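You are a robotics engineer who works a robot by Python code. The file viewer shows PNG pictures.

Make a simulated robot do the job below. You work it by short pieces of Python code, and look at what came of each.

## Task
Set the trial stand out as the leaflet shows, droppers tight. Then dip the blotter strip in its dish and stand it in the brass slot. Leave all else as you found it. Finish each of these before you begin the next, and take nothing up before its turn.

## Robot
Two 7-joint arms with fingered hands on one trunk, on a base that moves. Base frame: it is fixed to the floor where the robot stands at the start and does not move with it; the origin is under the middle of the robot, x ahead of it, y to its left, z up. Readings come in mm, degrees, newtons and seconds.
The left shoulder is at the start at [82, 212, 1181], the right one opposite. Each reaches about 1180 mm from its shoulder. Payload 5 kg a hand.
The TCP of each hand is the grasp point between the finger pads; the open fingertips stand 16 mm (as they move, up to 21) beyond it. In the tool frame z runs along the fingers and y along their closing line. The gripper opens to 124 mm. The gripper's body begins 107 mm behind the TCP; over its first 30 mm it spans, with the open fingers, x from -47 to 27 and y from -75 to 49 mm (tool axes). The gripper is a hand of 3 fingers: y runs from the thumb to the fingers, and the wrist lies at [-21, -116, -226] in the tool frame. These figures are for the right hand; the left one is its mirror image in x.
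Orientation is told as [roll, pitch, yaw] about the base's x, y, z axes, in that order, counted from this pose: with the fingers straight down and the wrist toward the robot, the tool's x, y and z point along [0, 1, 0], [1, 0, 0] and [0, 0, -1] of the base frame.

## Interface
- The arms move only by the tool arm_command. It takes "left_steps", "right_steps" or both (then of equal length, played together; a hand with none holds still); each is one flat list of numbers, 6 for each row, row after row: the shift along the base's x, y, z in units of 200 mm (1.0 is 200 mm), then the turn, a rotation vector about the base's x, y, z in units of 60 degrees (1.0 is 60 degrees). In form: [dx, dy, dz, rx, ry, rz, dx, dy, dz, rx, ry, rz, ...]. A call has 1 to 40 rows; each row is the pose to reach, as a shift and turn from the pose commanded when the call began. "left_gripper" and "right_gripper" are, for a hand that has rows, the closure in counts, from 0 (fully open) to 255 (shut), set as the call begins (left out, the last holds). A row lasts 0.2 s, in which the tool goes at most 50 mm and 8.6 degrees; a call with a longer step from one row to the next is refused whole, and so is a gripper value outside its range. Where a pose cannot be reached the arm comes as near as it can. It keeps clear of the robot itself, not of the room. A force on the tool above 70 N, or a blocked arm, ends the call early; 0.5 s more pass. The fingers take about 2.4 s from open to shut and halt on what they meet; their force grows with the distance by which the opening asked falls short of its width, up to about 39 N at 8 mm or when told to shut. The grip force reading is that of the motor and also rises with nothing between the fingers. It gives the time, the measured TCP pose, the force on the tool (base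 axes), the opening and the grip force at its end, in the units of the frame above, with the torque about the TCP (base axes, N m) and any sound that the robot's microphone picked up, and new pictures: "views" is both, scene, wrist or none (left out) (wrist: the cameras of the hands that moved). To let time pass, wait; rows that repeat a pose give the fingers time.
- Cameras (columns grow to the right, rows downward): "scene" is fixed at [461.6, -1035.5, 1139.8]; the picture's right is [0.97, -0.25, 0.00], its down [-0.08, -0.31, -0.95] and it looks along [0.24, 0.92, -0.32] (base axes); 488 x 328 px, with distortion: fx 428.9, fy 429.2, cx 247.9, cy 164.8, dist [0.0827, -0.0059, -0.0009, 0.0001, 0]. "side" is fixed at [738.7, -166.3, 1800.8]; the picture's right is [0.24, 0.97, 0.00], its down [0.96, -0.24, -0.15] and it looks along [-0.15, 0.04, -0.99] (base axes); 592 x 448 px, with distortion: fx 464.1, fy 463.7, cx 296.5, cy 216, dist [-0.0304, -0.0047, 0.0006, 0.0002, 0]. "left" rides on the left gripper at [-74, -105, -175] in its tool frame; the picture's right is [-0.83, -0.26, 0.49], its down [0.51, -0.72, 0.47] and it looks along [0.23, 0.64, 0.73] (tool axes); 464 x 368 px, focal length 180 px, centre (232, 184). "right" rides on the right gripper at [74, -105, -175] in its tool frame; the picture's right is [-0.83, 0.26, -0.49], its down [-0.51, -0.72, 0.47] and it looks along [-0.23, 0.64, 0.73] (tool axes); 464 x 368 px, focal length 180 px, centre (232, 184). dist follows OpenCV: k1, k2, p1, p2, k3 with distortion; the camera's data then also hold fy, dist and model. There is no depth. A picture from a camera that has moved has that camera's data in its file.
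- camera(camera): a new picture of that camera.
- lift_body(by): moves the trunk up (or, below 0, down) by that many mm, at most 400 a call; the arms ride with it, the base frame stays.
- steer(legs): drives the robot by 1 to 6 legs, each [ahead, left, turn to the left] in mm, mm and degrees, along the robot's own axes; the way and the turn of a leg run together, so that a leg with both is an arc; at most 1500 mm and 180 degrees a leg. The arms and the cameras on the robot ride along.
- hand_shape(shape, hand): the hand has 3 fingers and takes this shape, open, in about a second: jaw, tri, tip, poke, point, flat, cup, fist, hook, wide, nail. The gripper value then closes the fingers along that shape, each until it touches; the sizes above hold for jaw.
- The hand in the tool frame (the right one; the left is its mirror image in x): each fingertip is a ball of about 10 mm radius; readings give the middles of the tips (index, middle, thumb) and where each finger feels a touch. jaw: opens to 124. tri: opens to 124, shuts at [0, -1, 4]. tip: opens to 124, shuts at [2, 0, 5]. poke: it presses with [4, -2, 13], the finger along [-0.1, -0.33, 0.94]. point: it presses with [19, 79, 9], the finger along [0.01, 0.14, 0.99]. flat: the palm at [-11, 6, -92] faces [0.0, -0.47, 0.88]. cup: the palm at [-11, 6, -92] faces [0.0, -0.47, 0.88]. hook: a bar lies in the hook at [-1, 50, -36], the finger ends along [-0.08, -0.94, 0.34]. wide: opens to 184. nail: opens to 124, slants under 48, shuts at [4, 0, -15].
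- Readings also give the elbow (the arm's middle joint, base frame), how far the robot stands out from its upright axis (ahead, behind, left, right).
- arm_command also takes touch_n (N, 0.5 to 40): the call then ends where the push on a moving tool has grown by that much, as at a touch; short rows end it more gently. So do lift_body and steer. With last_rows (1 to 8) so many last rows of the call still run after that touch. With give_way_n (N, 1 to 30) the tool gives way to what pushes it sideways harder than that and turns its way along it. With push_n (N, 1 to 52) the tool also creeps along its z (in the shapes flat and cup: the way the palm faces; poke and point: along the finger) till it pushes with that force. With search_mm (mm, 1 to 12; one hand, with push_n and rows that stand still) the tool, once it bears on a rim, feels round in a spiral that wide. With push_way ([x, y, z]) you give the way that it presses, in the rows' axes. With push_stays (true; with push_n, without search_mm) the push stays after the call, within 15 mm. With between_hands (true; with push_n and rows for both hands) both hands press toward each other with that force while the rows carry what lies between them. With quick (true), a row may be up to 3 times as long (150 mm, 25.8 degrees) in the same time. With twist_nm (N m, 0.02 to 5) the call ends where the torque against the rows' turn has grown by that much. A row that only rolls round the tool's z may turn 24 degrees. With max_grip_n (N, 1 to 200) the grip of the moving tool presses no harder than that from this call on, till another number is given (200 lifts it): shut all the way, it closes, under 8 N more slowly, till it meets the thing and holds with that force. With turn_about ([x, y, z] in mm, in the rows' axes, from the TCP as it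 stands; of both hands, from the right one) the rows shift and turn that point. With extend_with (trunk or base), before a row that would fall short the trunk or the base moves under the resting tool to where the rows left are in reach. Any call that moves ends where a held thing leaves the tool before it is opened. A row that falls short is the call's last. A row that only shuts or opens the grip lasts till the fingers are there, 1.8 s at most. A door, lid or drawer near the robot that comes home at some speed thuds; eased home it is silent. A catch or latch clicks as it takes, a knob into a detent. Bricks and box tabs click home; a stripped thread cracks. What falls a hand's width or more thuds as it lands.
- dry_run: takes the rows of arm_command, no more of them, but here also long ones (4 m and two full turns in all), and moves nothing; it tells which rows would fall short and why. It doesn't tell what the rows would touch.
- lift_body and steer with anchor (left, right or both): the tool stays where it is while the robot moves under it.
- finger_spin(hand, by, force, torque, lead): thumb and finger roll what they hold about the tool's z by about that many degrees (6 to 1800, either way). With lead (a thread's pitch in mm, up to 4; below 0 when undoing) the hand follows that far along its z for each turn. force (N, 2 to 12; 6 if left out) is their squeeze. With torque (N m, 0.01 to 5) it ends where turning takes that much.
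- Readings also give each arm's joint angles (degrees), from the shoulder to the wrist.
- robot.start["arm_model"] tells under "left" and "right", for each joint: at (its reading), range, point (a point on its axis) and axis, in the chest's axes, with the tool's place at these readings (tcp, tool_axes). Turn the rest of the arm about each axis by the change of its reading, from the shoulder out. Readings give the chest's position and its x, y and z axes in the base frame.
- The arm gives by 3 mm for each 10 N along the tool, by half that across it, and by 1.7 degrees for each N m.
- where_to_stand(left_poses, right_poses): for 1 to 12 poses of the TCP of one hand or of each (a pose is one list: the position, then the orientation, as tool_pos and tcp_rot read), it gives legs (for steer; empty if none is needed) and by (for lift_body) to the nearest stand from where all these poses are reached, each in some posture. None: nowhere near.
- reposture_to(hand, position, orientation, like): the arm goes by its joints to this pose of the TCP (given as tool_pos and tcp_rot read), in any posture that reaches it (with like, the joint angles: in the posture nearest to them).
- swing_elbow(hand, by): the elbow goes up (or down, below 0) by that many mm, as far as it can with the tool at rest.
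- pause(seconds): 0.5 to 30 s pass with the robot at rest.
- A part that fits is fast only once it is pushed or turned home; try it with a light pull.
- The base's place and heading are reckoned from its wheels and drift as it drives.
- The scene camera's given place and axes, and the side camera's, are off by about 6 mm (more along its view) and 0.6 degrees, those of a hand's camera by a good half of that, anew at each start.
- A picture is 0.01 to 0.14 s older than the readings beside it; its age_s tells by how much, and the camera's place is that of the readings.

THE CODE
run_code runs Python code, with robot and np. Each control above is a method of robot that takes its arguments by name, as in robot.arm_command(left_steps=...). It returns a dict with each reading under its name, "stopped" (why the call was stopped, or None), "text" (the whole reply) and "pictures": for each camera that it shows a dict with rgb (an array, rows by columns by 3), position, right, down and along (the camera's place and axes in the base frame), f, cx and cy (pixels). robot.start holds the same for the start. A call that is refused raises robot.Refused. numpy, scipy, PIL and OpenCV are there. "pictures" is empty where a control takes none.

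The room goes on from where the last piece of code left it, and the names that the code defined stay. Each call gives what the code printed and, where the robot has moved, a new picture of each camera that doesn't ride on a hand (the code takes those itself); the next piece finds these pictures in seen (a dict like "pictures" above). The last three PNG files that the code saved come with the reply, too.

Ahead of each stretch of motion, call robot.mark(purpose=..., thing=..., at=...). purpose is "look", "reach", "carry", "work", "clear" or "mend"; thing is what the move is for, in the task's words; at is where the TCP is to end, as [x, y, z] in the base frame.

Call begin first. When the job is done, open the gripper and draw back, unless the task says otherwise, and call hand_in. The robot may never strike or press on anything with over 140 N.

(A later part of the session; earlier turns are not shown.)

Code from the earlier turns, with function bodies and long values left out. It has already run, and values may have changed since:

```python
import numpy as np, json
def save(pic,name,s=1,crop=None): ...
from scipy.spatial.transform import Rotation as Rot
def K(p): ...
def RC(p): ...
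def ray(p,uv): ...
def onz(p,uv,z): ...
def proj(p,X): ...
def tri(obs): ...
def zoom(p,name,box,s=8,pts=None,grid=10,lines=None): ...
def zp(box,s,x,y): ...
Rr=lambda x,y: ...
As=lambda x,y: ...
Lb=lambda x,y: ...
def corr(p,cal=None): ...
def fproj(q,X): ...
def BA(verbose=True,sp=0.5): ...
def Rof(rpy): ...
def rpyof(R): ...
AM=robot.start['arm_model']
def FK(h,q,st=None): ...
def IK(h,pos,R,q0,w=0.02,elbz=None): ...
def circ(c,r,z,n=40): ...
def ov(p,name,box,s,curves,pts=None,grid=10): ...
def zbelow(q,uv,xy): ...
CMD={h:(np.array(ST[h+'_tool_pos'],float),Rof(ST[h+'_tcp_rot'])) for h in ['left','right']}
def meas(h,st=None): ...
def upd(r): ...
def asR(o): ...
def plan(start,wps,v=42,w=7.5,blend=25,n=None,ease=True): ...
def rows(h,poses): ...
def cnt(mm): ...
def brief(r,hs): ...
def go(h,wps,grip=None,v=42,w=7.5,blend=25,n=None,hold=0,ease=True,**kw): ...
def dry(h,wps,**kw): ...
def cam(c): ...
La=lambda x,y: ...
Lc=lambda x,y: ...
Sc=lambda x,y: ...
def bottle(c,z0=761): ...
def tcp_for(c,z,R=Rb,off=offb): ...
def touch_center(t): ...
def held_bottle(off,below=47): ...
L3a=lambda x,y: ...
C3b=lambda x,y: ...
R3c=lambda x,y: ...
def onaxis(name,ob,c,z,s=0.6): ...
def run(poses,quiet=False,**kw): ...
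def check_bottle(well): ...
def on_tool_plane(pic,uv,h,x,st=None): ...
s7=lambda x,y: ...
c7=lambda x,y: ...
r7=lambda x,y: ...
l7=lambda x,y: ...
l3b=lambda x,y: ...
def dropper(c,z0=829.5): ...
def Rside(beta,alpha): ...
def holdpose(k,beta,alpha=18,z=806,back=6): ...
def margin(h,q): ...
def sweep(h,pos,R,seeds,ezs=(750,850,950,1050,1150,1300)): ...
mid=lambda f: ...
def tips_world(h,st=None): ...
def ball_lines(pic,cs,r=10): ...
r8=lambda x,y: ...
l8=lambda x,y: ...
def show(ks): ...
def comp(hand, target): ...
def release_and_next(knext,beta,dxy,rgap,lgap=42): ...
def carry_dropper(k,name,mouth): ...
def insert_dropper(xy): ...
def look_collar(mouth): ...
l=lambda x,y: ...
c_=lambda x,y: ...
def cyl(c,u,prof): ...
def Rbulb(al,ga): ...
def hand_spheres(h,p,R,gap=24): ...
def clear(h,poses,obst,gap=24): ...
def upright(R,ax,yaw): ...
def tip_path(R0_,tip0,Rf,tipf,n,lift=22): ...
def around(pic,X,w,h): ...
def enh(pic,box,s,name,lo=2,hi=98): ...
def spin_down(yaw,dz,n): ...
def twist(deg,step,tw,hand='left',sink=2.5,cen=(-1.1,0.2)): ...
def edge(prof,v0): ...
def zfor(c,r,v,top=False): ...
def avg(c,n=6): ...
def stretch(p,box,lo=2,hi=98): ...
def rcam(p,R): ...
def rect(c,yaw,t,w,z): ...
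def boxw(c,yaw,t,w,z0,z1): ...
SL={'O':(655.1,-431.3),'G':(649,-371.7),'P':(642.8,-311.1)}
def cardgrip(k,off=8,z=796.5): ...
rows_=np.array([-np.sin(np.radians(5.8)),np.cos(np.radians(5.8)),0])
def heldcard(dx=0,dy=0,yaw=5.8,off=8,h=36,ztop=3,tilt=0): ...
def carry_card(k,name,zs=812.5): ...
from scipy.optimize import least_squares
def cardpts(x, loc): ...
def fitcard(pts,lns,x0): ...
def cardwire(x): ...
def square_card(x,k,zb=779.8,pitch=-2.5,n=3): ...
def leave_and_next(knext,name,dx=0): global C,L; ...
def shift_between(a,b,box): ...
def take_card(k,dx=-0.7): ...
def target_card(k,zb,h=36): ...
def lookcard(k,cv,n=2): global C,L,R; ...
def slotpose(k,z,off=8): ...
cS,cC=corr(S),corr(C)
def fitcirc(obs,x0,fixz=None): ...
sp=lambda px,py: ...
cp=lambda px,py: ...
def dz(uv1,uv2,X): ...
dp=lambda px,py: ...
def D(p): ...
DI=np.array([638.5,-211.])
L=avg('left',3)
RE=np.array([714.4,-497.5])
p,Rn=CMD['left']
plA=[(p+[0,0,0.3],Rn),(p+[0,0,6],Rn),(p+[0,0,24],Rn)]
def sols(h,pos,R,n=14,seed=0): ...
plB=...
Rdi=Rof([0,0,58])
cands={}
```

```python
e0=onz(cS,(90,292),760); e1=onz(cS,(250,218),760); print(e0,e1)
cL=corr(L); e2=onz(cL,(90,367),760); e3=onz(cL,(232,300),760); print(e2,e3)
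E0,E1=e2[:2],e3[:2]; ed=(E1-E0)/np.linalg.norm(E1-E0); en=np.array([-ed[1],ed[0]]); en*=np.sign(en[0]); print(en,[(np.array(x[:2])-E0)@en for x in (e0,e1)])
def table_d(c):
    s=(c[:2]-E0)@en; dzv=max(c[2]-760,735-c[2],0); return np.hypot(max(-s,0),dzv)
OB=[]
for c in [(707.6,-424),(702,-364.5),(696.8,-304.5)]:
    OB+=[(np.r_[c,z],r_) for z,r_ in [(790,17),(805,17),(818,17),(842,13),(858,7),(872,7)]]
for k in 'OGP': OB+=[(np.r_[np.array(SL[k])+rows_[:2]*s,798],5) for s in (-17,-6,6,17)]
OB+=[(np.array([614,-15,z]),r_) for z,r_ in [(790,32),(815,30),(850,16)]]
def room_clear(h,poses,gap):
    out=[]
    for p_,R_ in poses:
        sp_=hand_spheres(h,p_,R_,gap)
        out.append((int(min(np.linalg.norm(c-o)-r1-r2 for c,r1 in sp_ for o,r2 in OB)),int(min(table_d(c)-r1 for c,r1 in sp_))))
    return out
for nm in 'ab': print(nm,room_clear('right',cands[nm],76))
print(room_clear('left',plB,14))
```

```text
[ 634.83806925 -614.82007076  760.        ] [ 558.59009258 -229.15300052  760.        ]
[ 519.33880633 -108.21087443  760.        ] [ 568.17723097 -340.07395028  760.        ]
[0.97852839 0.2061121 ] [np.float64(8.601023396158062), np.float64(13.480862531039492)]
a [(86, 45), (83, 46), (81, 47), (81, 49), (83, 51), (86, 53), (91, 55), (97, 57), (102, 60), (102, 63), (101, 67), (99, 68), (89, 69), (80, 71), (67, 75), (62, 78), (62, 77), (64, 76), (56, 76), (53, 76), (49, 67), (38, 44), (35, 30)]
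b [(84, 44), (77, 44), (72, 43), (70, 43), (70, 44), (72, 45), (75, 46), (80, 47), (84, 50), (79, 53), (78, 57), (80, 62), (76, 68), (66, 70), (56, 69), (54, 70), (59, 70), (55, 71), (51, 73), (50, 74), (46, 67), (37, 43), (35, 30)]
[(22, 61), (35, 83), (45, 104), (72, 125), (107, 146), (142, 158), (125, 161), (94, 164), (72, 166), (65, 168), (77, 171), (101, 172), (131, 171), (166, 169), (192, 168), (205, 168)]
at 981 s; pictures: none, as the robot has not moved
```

```python
robot.mark(purpose='clear',thing='green name card',at=(p+[0,0,26]).tolist())
r=run({'left':plA},left_gripper=cnt(13),quiet=True); print(r['left_finger_gap'],r['left_wrist_force'])
robot.mark(purpose='reach',thing='dish',at=[638.5,-211,776.5])
r=run({'left':plB,'right':cands['b']},right_gripper=cnt(76))
R=avg('right',3); C=avg('scene',3); S=avg('side',2)
cvd=[circ(DI,30,760),circ(DI,30,776)]
ov(R,'a.png',around(R,np.r_[DI,775],120,110),8,cvd,grid=10)
ov(C,'b.png',(190,150,310,270),8,cvd,grid=10)
```

```text
12.7 [-0.2, -0.3, -0.1]
t 990.4 stopped: None
  left [619.7, 199.4, 947.3] [0.2, -9.8, -0.2] F [0.1, 0.6, -0.3] T [0.03, 0.02, 0.0] gap 12.6 gf 0.1 
    tips [[-1.5, 15.4, 6.0], [13.2, -4.1, -57.0], [-0.5, -16.9, 2.8]] q [119.5, 65.7, -95.1, 139.5, 38.6, -75.9, 81.2] el [311.5, 631.0, 1180.8]
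  right [639.0, -210.1, 806.8] [-0.3, 0.3, 58.4] F [-0.3, 0.3, -0.3] T [-0.02, -0.01, 0.01] gap 73.3 gf 0.0 
    tips [[0.4, 46.9, 4.7], [-13.2, -3.8, -57.0], [0.2, -49.4, 4.3]] q [-22.6, 140.7, 15.5, 116.1, 16.8, 3.8, 79.3] el [404.4, -507.4, 1386.1]
  | left joints allow a turn about the tool's z of: [250.0, -90.0]
  | right joints allow a turn about the tool's z of: [150.0, -360.0]
at 997 s; pictures: scene, side, a.png, b.png
```

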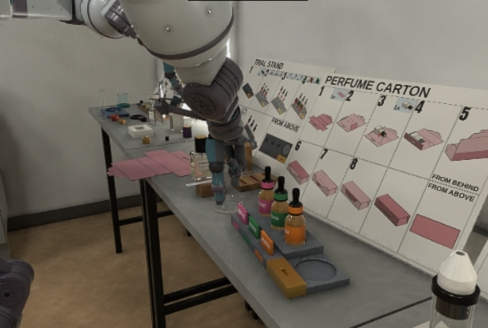

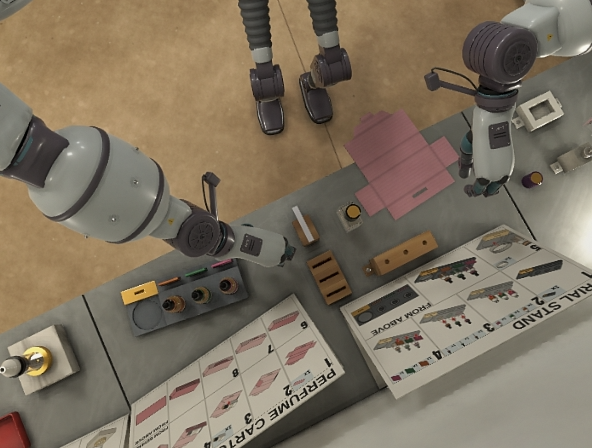

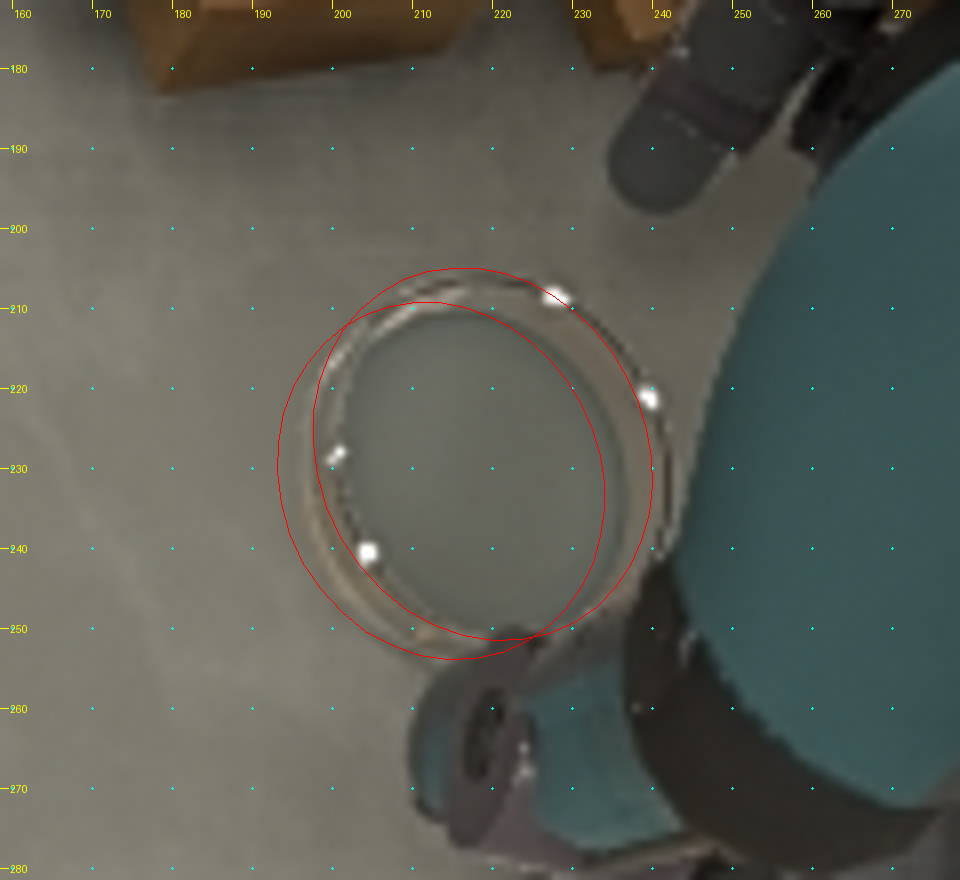

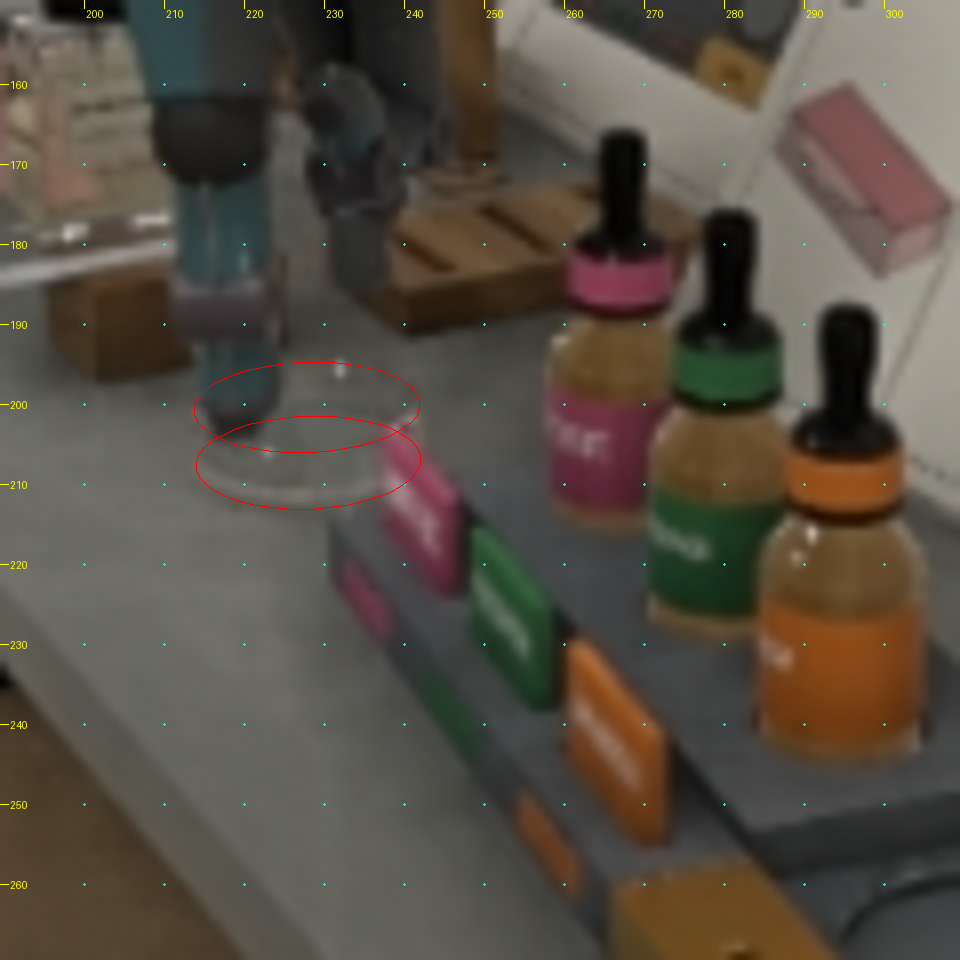

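```python
tw=tips_world('right'); print([t.round(1) for t in tw])
def ballc(q,c,r_):
    d=c-np.array(q['position']); d/=np.linalg.norm(d); a=np.cross(d,[0.3,0.1,1]); a/=np.linalg.norm(a); b=np.cross(d,a); t=np.linspace(0,2*np.pi,40); return c+r_*(np.outer(np.cos(t),a)+np.outer(np.sin(t),b))
def tipov(pic,name,box,s,extra=[],h='right'):
    tw=tips_world(h); q=corr(pic); ov(pic,name,box,s,[ballc(q,tw[0],8.7),ballc(q,tw[2],10.5)]+extra,grid=5)
tipov(stretch(C,(205,170,250,215)),'a.png',(205,170,250,215),20,cvd)
tipov(S,'b.png',(240,225,305,280),15,cvd)
tipov(R,'c.png',(190,175,260,285),9,cvd)
```

```text
[array([ 663.2, -170. ,  801.9]), array([ 648.2, -219.8,  863.9]), array([ 613. , -252.1,  802.8])]
at 997 s; pictures: a.png, b.png, c.png
```

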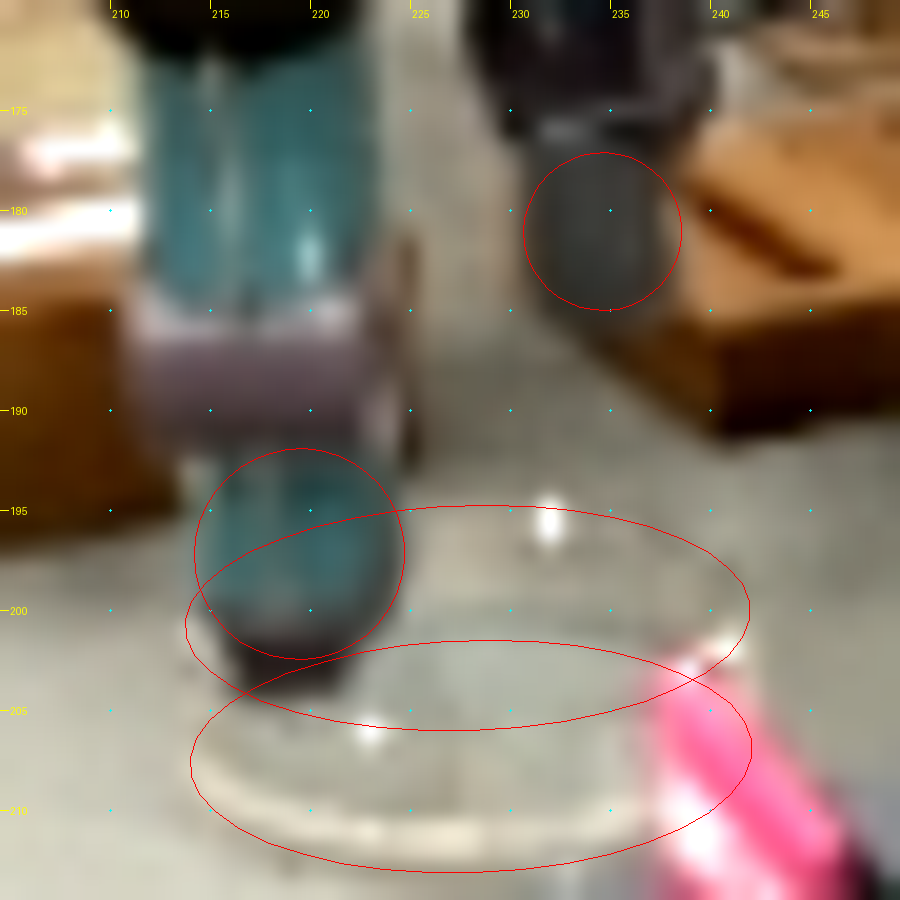

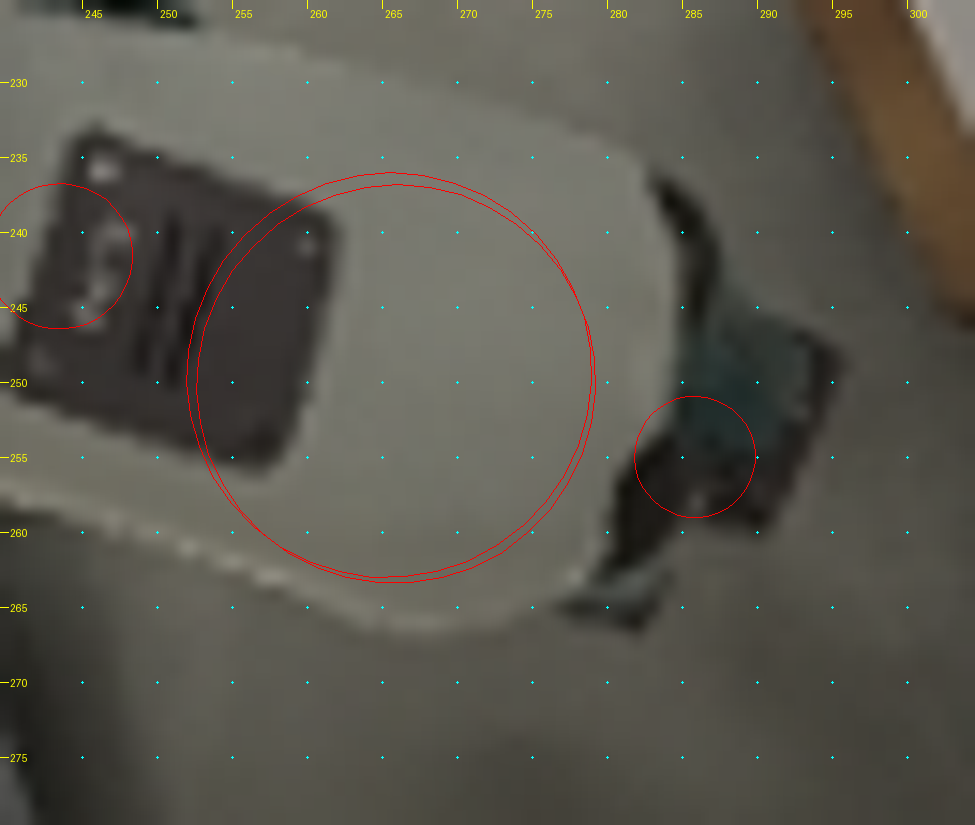

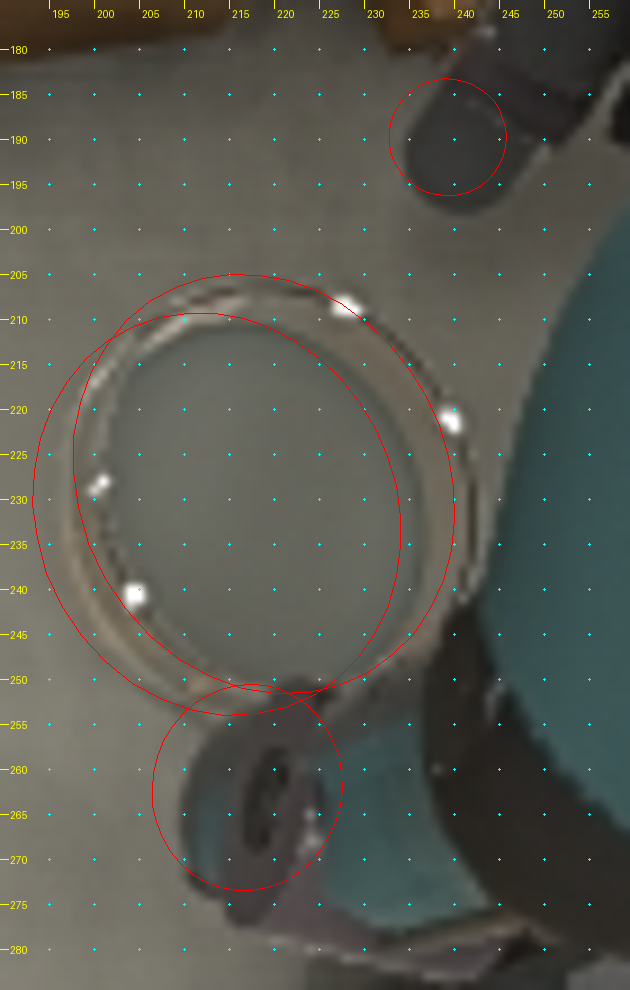

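```python
p=CMD['right'][0]; t=np.array([p[0]+0.5,p[1]-0.3,0])
r=run({'right':[(t+[0,0,z],Rdi) for z in (799,792,786,781,778,776.3)]},touch_n=2.5)
R=avg('right',3); C=avg('scene',4)
tipov(stretch(C,(205,175,250,220)),'a.png',(205,175,250,220),20,cvd)
tipov(R,'c.png',(190,175,260,285),9,cvd)
```

```text
t 1002.9 stopped: None
  right [637.7, -210.8, 777.0] [-0.3, 0.3, 58.4] F [0.4, -0.9, 0.3] T [0.0, 0.0, -0.03] gap 73.3 gf 0.1 
    tips [[0.4, 46.9, 4.7], [-13.2, -3.8, -57.0], [0.2, -49.4, 4.3]] q [-27.2, 139.4, 17.8, 114.7, 16.1, 2.2, 77.7] el [413.0, -517.3, 1356.2]
  | right joints allow a turn about the tool's z of: [160.0, -360.0]
at 1009 s; pictures: scene, side, a.png, c.png
```

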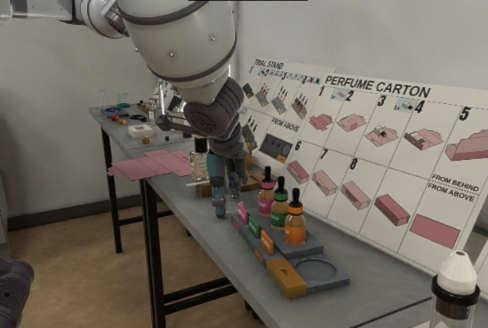

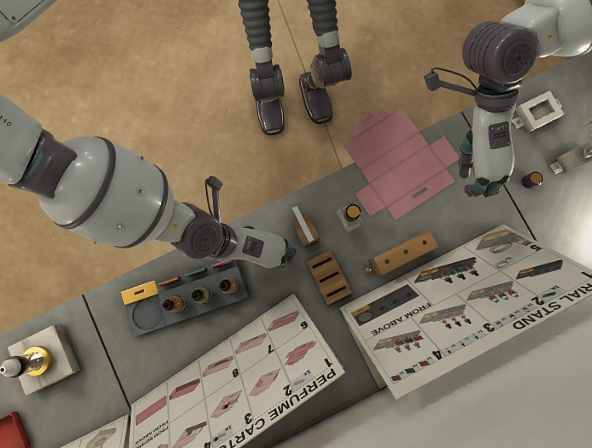

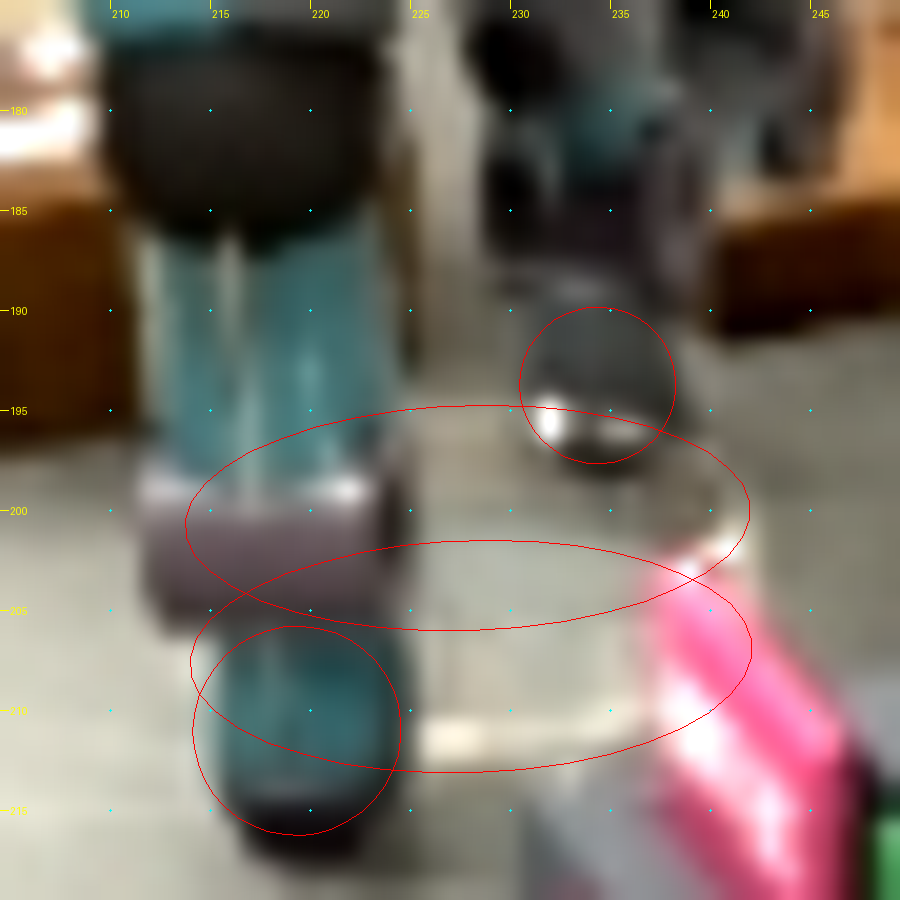

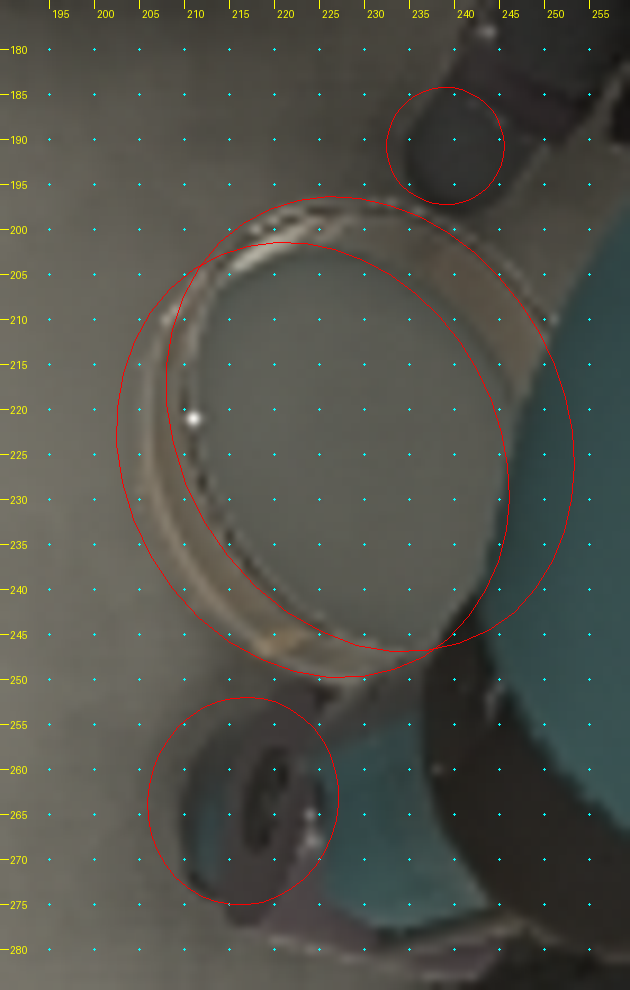

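```python
r=run({'right':[CMD['right']]*3},right_gripper=255,max_grip_n=7)
p=CMD['right'][0]
tR=np.array([RE[0]+0.6+(p[0]-DI[0]),RE[1]-0.6+(p[1]-DI[1]),0])
wl=[(p+[0,0,45],Rdi),([600,-300,850],Rdi),([598,-420,850],Rdi),([650,-510,840],Rdi),(tR+[0,0,822],Rdi),(tR+[0,0,802],Rdi)]
wl2=[(p+[0,0,45],Rdi),([618,-290,848],Rdi),([622,-440,848],Rdi),([670,-505,838],Rdi),(tR+[0,0,822],Rdi),(tR+[0,0,802],Rdi)]
ps=plan(CMD['right'],wl2,v=20,blend=24); print(len(ps))
print(robot.dry_run(right_steps=rows('right',ps+[(tR+[0,0,782],Rdi)]))['text'].split('\n')[0])
print(room_clear('right',ps,60))
print([int(min(np.hypot(max(np.linalg.norm(o[:2]-a[:2])-30,0),max(a[2]-16.5-o[2],o[2]-a[2],0))-r2 for o,r2 in OB)) for a,_ in ps])
```

```text
t 1014.8 stopped: None
  right [637.8, -210.8, 777.1] [-0.3, 0.3, 58.4] F [-0.4, 0.1, 0.1] T [0.03, 0.02, 0.03] gap 55.1 gf 7.3 
    tips [[0.2, 36.9, 4.9], [-12.0, -5.0, -67.2], [0.5, -38.8, 3.0]] q [-27.2, 139.4, 17.8, 114.7, 16.1, 2.2, 77.7] el [413.0, -517.3, 1356.2]
  | left_mean force: [-0.19, -0.08, 0.19]
  | right_mean force: [0.1, -0.13, 0.05]
  | right_touch: [[-1.1, 30.2, 4.7], -, [2.1, -31.2, 2.5]]
  | right joints allow a turn about the tool's z of: [160.0, -360.0]
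24
every row is in reach
[(34, 10), (37, 26), (36, 41), (34, 52), (33, 58), (39, 64), (45, 69), (36, 72), (30, 73), (30, 73), (29, 73), (31, 73), (30, 73), (31, 72), (31, 72), (27, 71), (18, 68), (7, 66), (4, 63), (7, 59), (15, 53), (18, 43), (20, 33), (20, 27)]
[48, 46, 41, 31, 21, 20, 24, 27, 28, 28, 28, 28, 28, 28, 28, 26, 24, 22, 25, 29, 30, 28, 27, 27]
at 1016 s; pictures: scene, side
```

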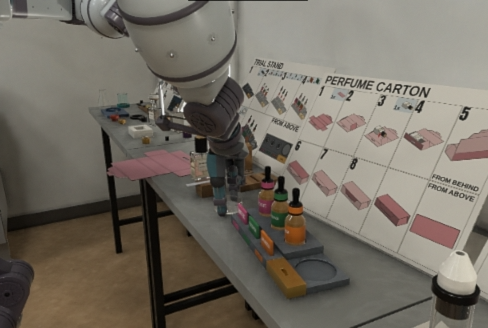

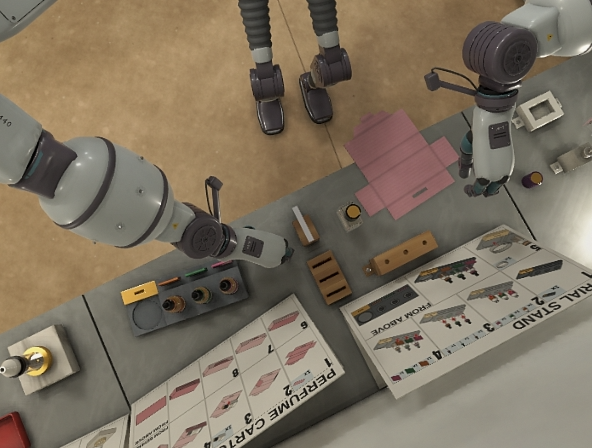

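```python
tR=np.array([RE[0]+0.6+(p[0]-DI[0]),RE[1]-0.6+(p[1]-DI[1]),0]); print(p,tR)
wl2=[(p+[0,0,45],Rdi),([618,-290,846],Rdi),([620,-465,844],Rdi),([672,-528,832],Rdi),(tR+[-2,-8,816],Rdi),(tR+[0,0,806],Rdi),(tR+[0,0,796],Rdi)]
p1=p+[0,0,7]
ps=[(p+[0,0,2],Rdi),(p1,Rdi)]+plan((p1,Rdi),wl2,v=19,blend=14); print(len(ps))
d=robot.dry_run(right_steps=rows('right',ps+[(tR+[0,0,782],Rdi)])); print(d['text'].split('\n')[0])
cl=room_clear('right',ps,60); print(cl)
if 'every row is in reach' in d['text'] and min(c[0] for c in cl)>=12:
    robot.mark(purpose='carry',thing='dish',at=[tR[0],tR[1],784])
    r=run({'right':ps})
    R=avg('right',3); C=avg('scene',4); S=avg('side',2)
    pm=meas('right')[0]; dc=pm[:2]+(DI-np.array([637.8,-210.8])); zb=pm[2]-17.1
    cvd=[circ(dc,30,zb),circ(dc,30,zb+16),circ(RE,32,770.5)]
    tipov(C,'a.png',(275,225,355,295),12,cvd)
    tipov(R,'c.png',(180,175,275,290),9,cvd)
```

```text
[ 639.  -211.3  776.3] [ 715.5 -498.4    0. ]
28
every row is in reach
[(34, 3), (34, 8), (35, 17), (39, 33), (38, 46), (33, 53), (33, 58), (40, 64), (43, 68), (33, 70), (28, 70), (27, 70), (27, 70), (29, 69), (28, 69), (28, 69), (29, 69), (28, 69), (26, 67), (22, 65), (17, 62), (21, 60), (28, 56), (27, 51), (25, 45), (22, 37), (20, 27), (20, 21)]
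t 1026.8 stopped: None
  right [715.0, -498.6, 797.9] [-0.3, 0.3, 58.4] F [-0.6, 0.5, -0.2] T [0.05, -0.04, 0.02] gap 55.1 gf 7.2 
    tips [[0.2, 36.9, 4.9], [-13.0, -1.9, -71.0], [0.5, -38.8, 3.0]] q [-24.4, 131.3, 4.2, 84.6, 12.0, 37.1, 71.8] el [362.4, -567.7, 1339.2]
  | right_touch: [[-0.5, 29.8, 5.6], -, [1.2, -30.3, 3.2]]
  | right joints allow a turn about the tool's z of: [220.0, -360.0]
at 1034 s; pictures: scene, side, a.png, c.png
```

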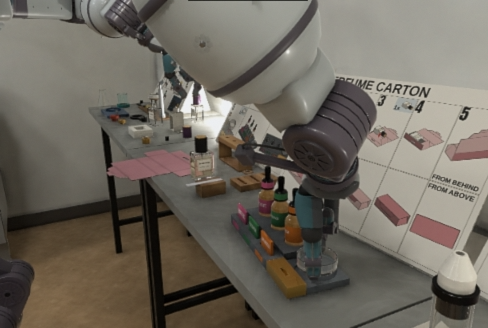

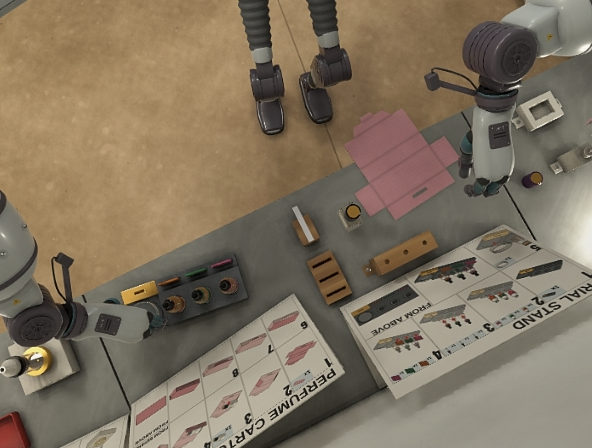

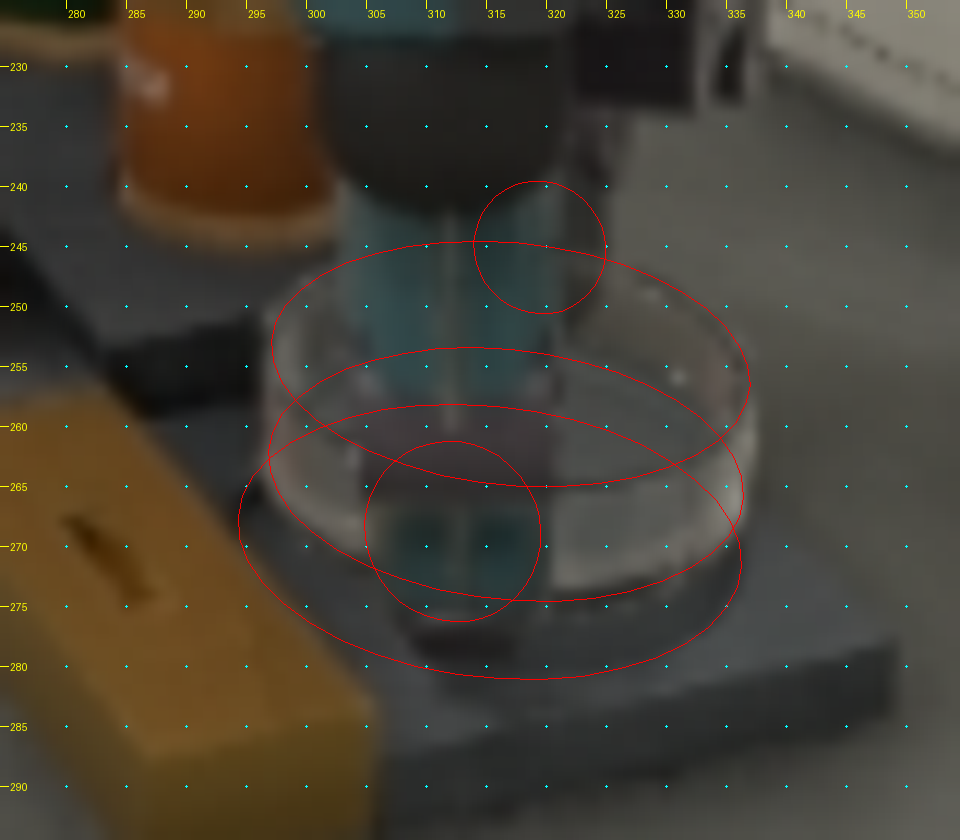

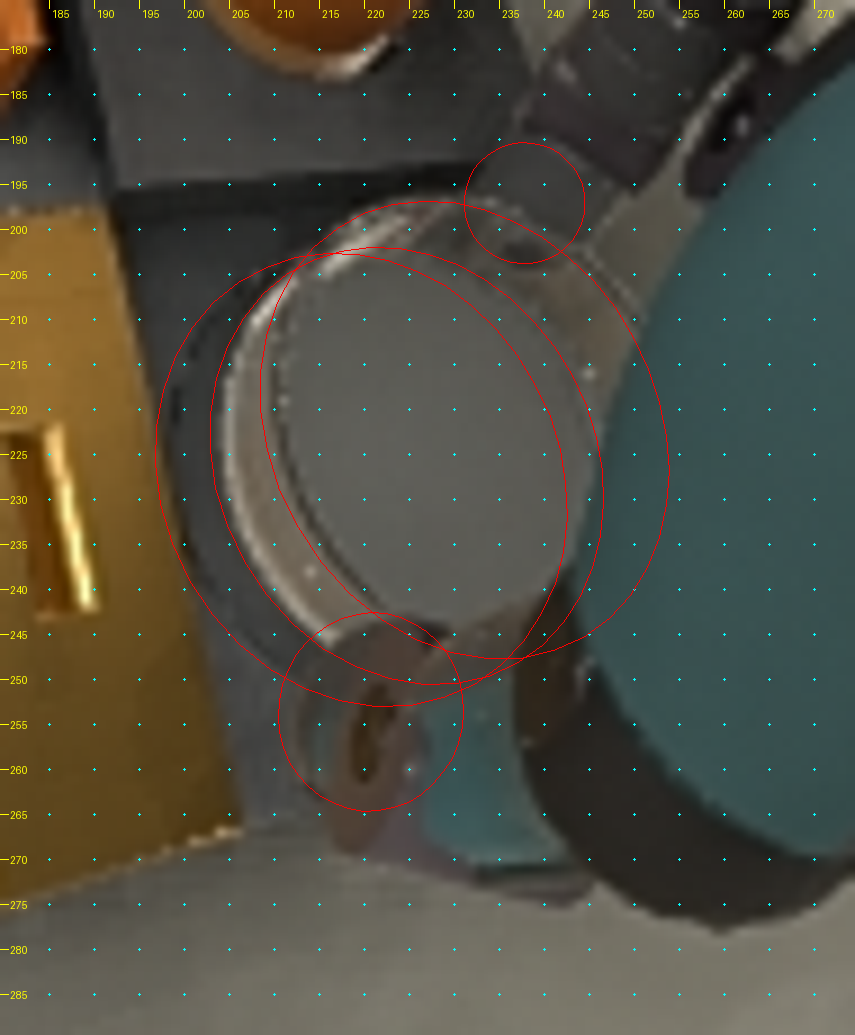

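```python
p=CMD['right'][0]+[-0.8,0.7,0]
r=run({'right':[(np.array([p[0],p[1],z]),Rdi) for z in (794,791.5,789,787,785.5,784,782.5,781,779.5)]},touch_n=2)
R=avg('right',3); C=avg('scene',4)
cvd=[circ(RE,30,767.5),circ(RE,30,783.5),circ(RE,32,770.5)]
tipov(C,'a.png',(275,235,355,300),12,cvd)
zoom(R,'c.png',(180,175,275,290),9,grid=5)
```

```text
t 1039.7 stopped: stopped in row 3 (right hand): the force on the tool changed by as much as was asked; the commanded pose now lies on the row's line, as far along as the tool got
  right [714.9, -495.8, 795.0] [-0.3, 0.2, 58.4] F [0.1, -0.8, -1.0] T [0.04, -0.01, -0.03] gap 55.2 gf 6.8 
    tips [[0.0, 36.0, 5.3], [-13.0, -1.9, -71.0], [0.5, -38.8, 3.0]] q [-24.6, 131.2, 4.3, 84.8, 12.1, 36.8, 71.6] el [361.4, -569.6, 1336.2]
  | right_touch: [[0.0, 31.0, 5.3], -, [0.8, -31.4, 2.4]]
  | right joints allow a turn about the tool's z of: [220.0, -360.0]
  | stopped in row 3 (right hand): the force on the tool changed by as much as was asked; the commanded pose now lies on the row's line, as far along as the tool got
at 1045 s; pictures: scene, side, a.png, c.png
```

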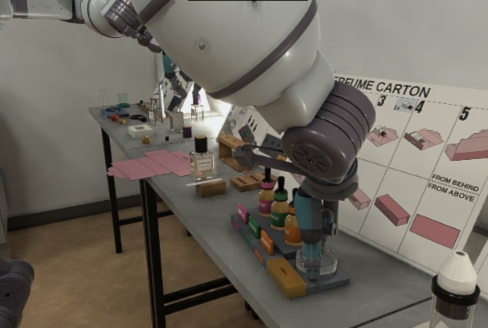

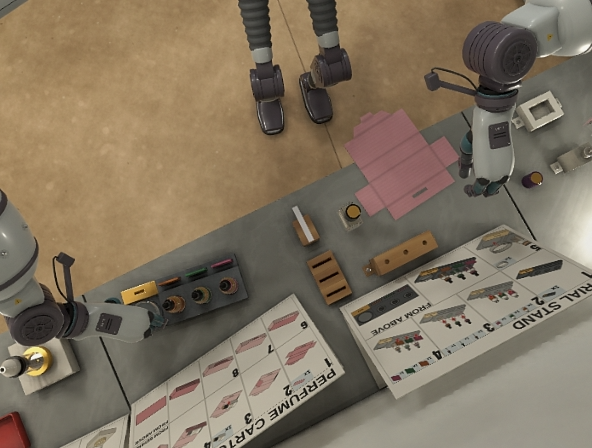

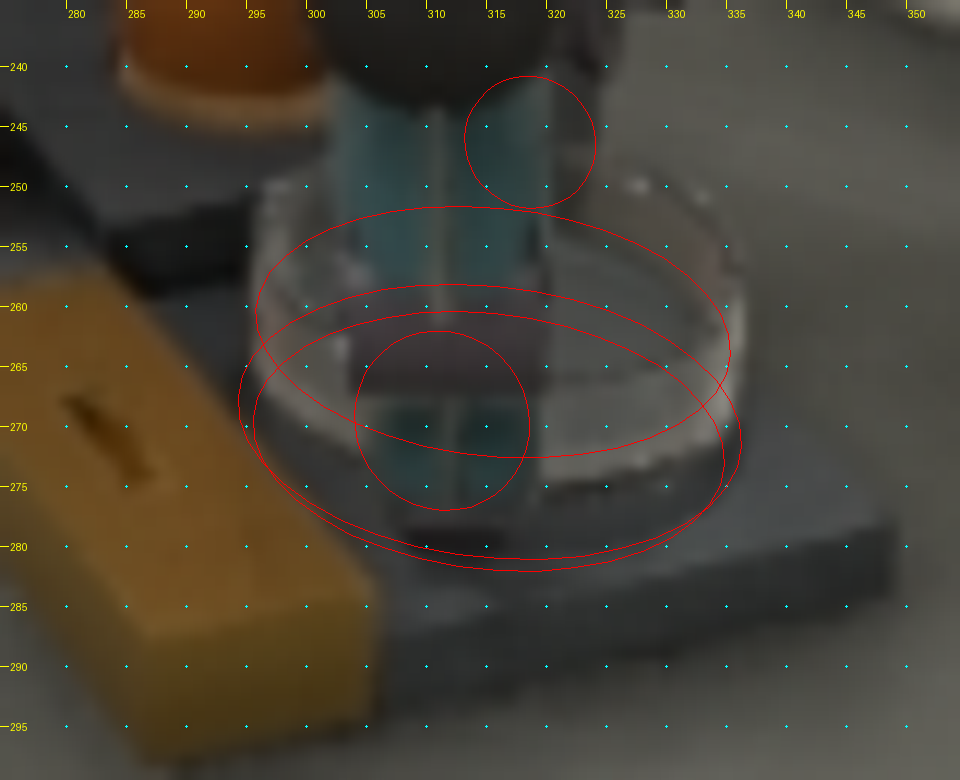

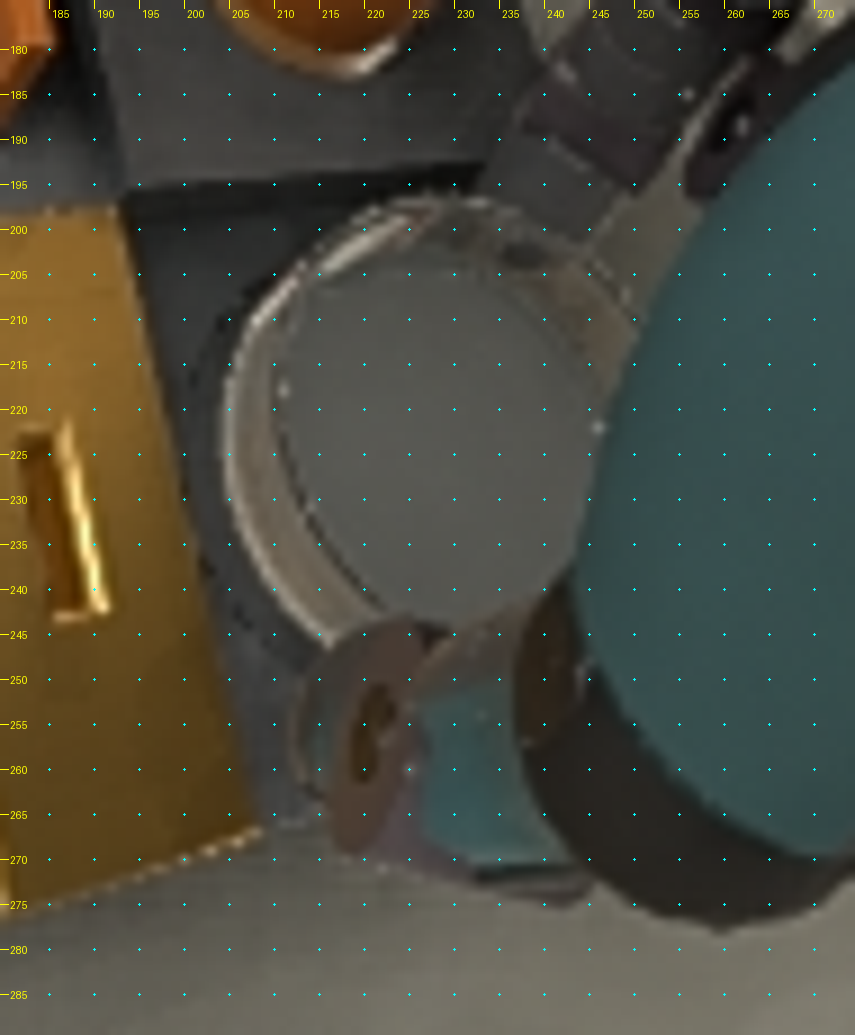

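```python
C=avg('scene',5); R=avg('right',4); S=avg('side',2)
b=(288,240,344,290); zoom(stretch(C,b),'a.png',b,18,grid=5)
b=(185,180,260,275); zoom(stretch(R,b),'b.png',b,11,grid=5)
print(CMD['right'][0])
```

```text
[ 714.82  -497.805  794.3  ]
at 1057 s; pictures: a.png, b.png
```

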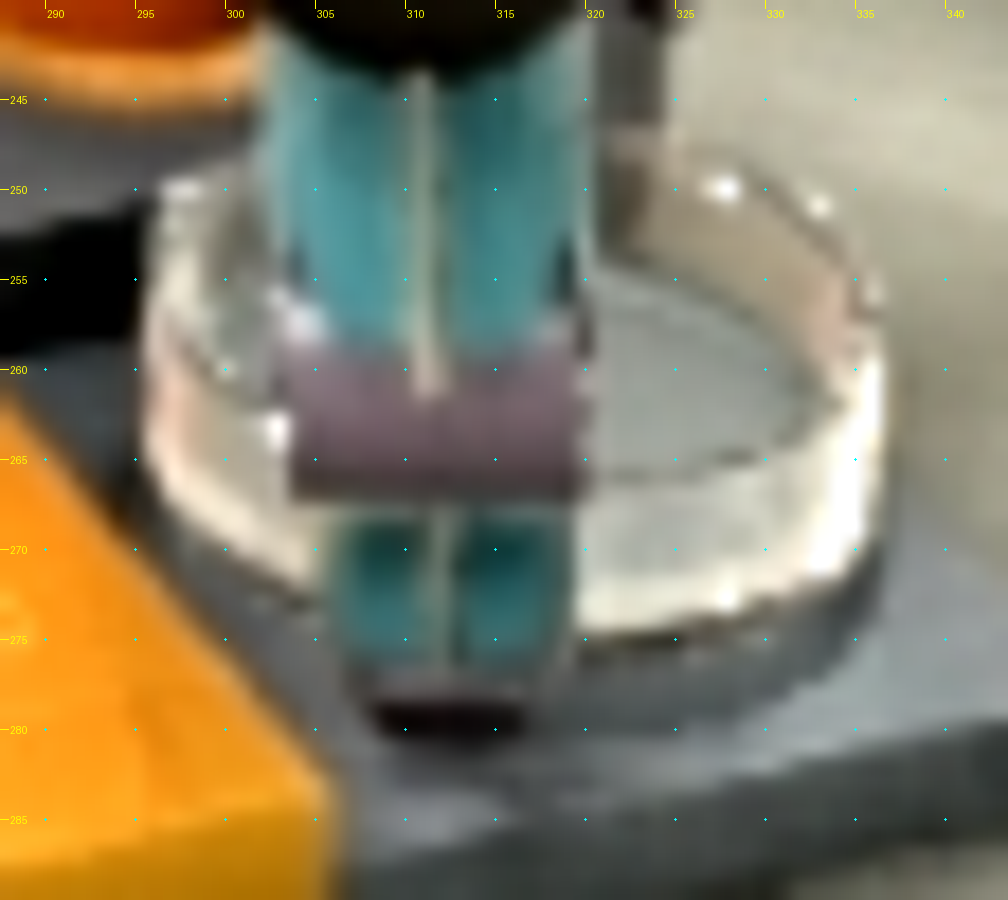

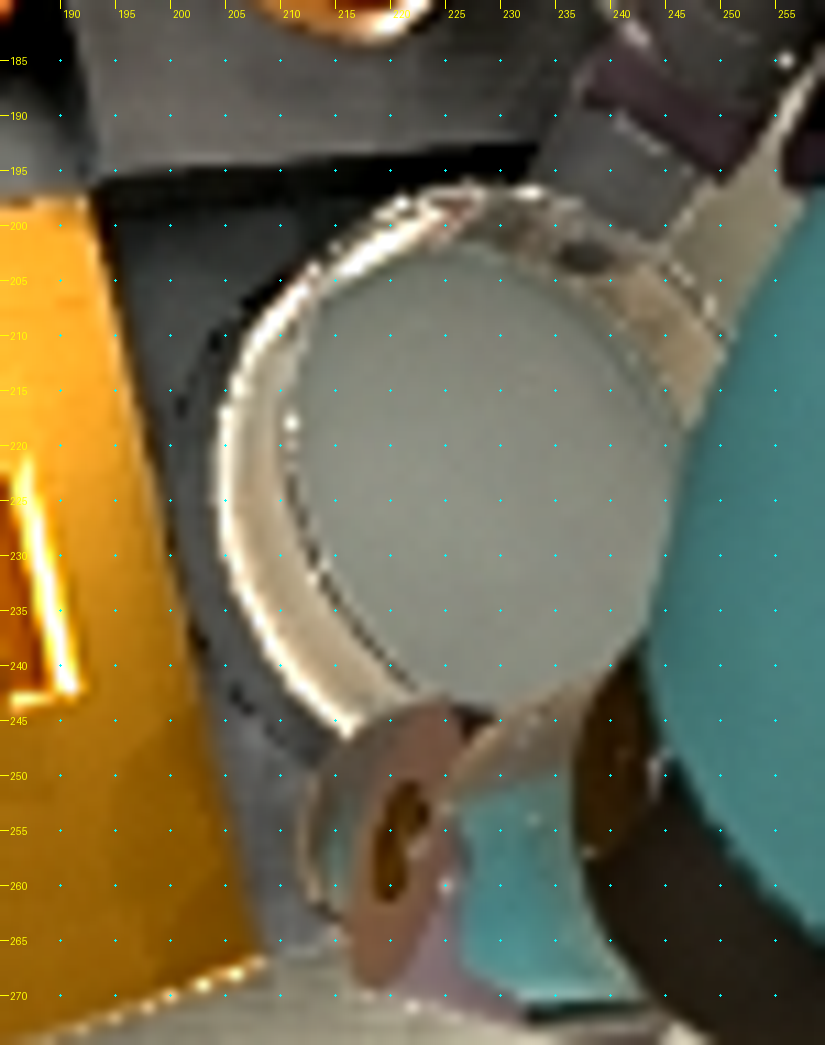

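```python
rp=lambda px,py:np.array((185+px/11-.5,180+py/11-.5)); cp=lambda px,py:np.array((288+px/18-.5,240+py/18-.5))
cC=corr(C); cR0=corr(R)
def adj(q,x):
    q=dict(q); Rm=RC(q)@Rot.from_rotvec(np.radians(x[3:6])).as_matrix(); q['position']=np.array(q['position'])+x[:3]; q['right'],q['down'],q['along']=Rm.T; return q
def dcurve(q,curve,uv):
    P=proj(q,curve); i=np.argmin(np.linalg.norm(P-uv,axis=1)); j=min(i+1,len(P)-1); k=max(i-1,0); d=P[j]-P[k]; d/=np.linalg.norm(d); e=uv-P[i]; return d[0]*e[1]-d[1]*e[0]
seg=lambda a,b:np.linspace(a,b,200)
def res(x):
    q=adj(cR0,x[:6]); dc=x[6:8]; zb=x[8]; rr=x[9]; hh=x[10]; o=[]
    o+=list(proj(q,[675.3,-461.4,777.3])[0]-rp(88,197))+list(proj(q,[682.2,-538.3,777.4])[0]-rp(262,962))
    o+=[dcurve(q,seg([670,-461.4,783.3],[750,-455,783.3]),rp(*a)) for a in [(100,178),(535,143)]]
    o+=[dcurve(q,circ(RE,32.1,770.5,720),rp(*a)) for a in [(176,400),(215,325),(270,283),(193,640),(235,708),(300,762)]]
    o+=[dcurve(q,circ(dc,rr,zb,720),rp(*a)) for a in [(214,490),(227,400),(257,333),(234,600),(282,682),(345,737)]]
    o+=[dcurve(q,circ(dc,rr-.8,zb+hh,720),rp(*a)) for a in [(290,425),(290,490),(312,570),(355,640),(410,692),(530,190),(470,186),(710,300)]]
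    o+=[dcurve(cC,circ(dc,rr,zb,720),cp(*a)) for a in [(600,645),(800,597),(200,535),(146,440),(878,500)]]
    o+=[dcurve(cC,circ(dc,rr-.8,zb+hh,720),cp(*a)) for a in [(650,483),(760,455),(820,205),(720,157),(200,175),(225,368)]]
    return np.r_[o,x[:3]/2,x[3:6]/0.6]
s=least_squares(res,np.r_[np.zeros(6),715,-496,778,30,16],diff_step=None,x_scale=1); print(s.x.round(2)); print(s.fun.round(1))
```

```text
[ 1.5000e-01  7.9000e-01 -1.0500e+00 -3.0000e-02  0.0000e+00  1.9000e-01
  7.1518e+02 -4.9833e+02  7.7987e+02  3.1260e+01  1.5350e+01]
[-0.5  0.2 -0.6 -0.7  0.5 -0.2  0.5  0.8  0.4  0.4  0.4 -0.3  0.  -0.3
 -0.3  0.4  0.3 -0.4 -0.8 -0.1  0.3  0.3 -0.1  0.2  0.3  0.3 -0.2 -0.1
  0.3  0.1 -0.4  0.5  0.3  0.  -0.4  0.3 -0.3  0.1  0.4 -0.5 -0.1  0.
  0.3]
at 1057 s; pictures: none, as the robot has not moved
```

```python
print(onz(cC,cp(372,720),781.5),onz(cC,cp(525,720),781.5))
p=CMD['right'][0]+[-0.2,-0.3,0]; Rd2=Rof([0,0,55])
r=run({'right':[(p+[0,0,0],Rd2),(p+[0,0,-2],Rd2),(p+[0,0,-4],Rd2),(p+[0,0,-6],Rd2),(p+[0,0,-8],Rd2),(p+[0,0,-10],Rd2),(p+[0,0,-12],Rd2),(p+[0,0,-14],Rd2)]},touch_n=3)
C=avg('scene',4); R=avg('right',3)
b=(288,245,344,295); ov(stretch(C,b),'a.png',b,18,[circ(RE,30.5,767.5)],grid=5)
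b=(185,180,260,275); zoom(stretch(R,b),'b.png',b,11,grid=5)
```

```text
[ 686.52963866 -535.98554843  781.5       ] [ 698.33161164 -539.14596695  781.5       ]
t 1063.0 stopped: stopped in row 6 (right hand): the force on the tool changed by as much as was asked; the commanded pose now lies on the row's line, as far along as the tool got
  right [713.5, -497.5, 790.0] [-0.3, 0.2, 55.4] F [0.1, 0.2, 0.3] T [0.02, -0.07, -0.01] gap 55.0 gf 7.2 
    tips [[0.0, 36.0, 5.3], [-13.0, -1.9, -71.0], [0.5, -38.8, 3.0]] q [-24.6, 130.8, 4.2, 85.7, 13.1, 34.3, 72.7] el [360.8, -568.0, 1334.9]
  | right_touch: [[0.3, 30.1, 5.6], -, [0.7, -31.3, 2.9]]
  | right joints allow a turn about the tool's z of: [210.0, -360.0]
  | stopped in row 6 (right hand): the force on the tool changed by as much as was asked; the commanded pose now lies on the row's line, as far along as the tool got
at 1069 s; pictures: scene, side, a.png, b.png
```

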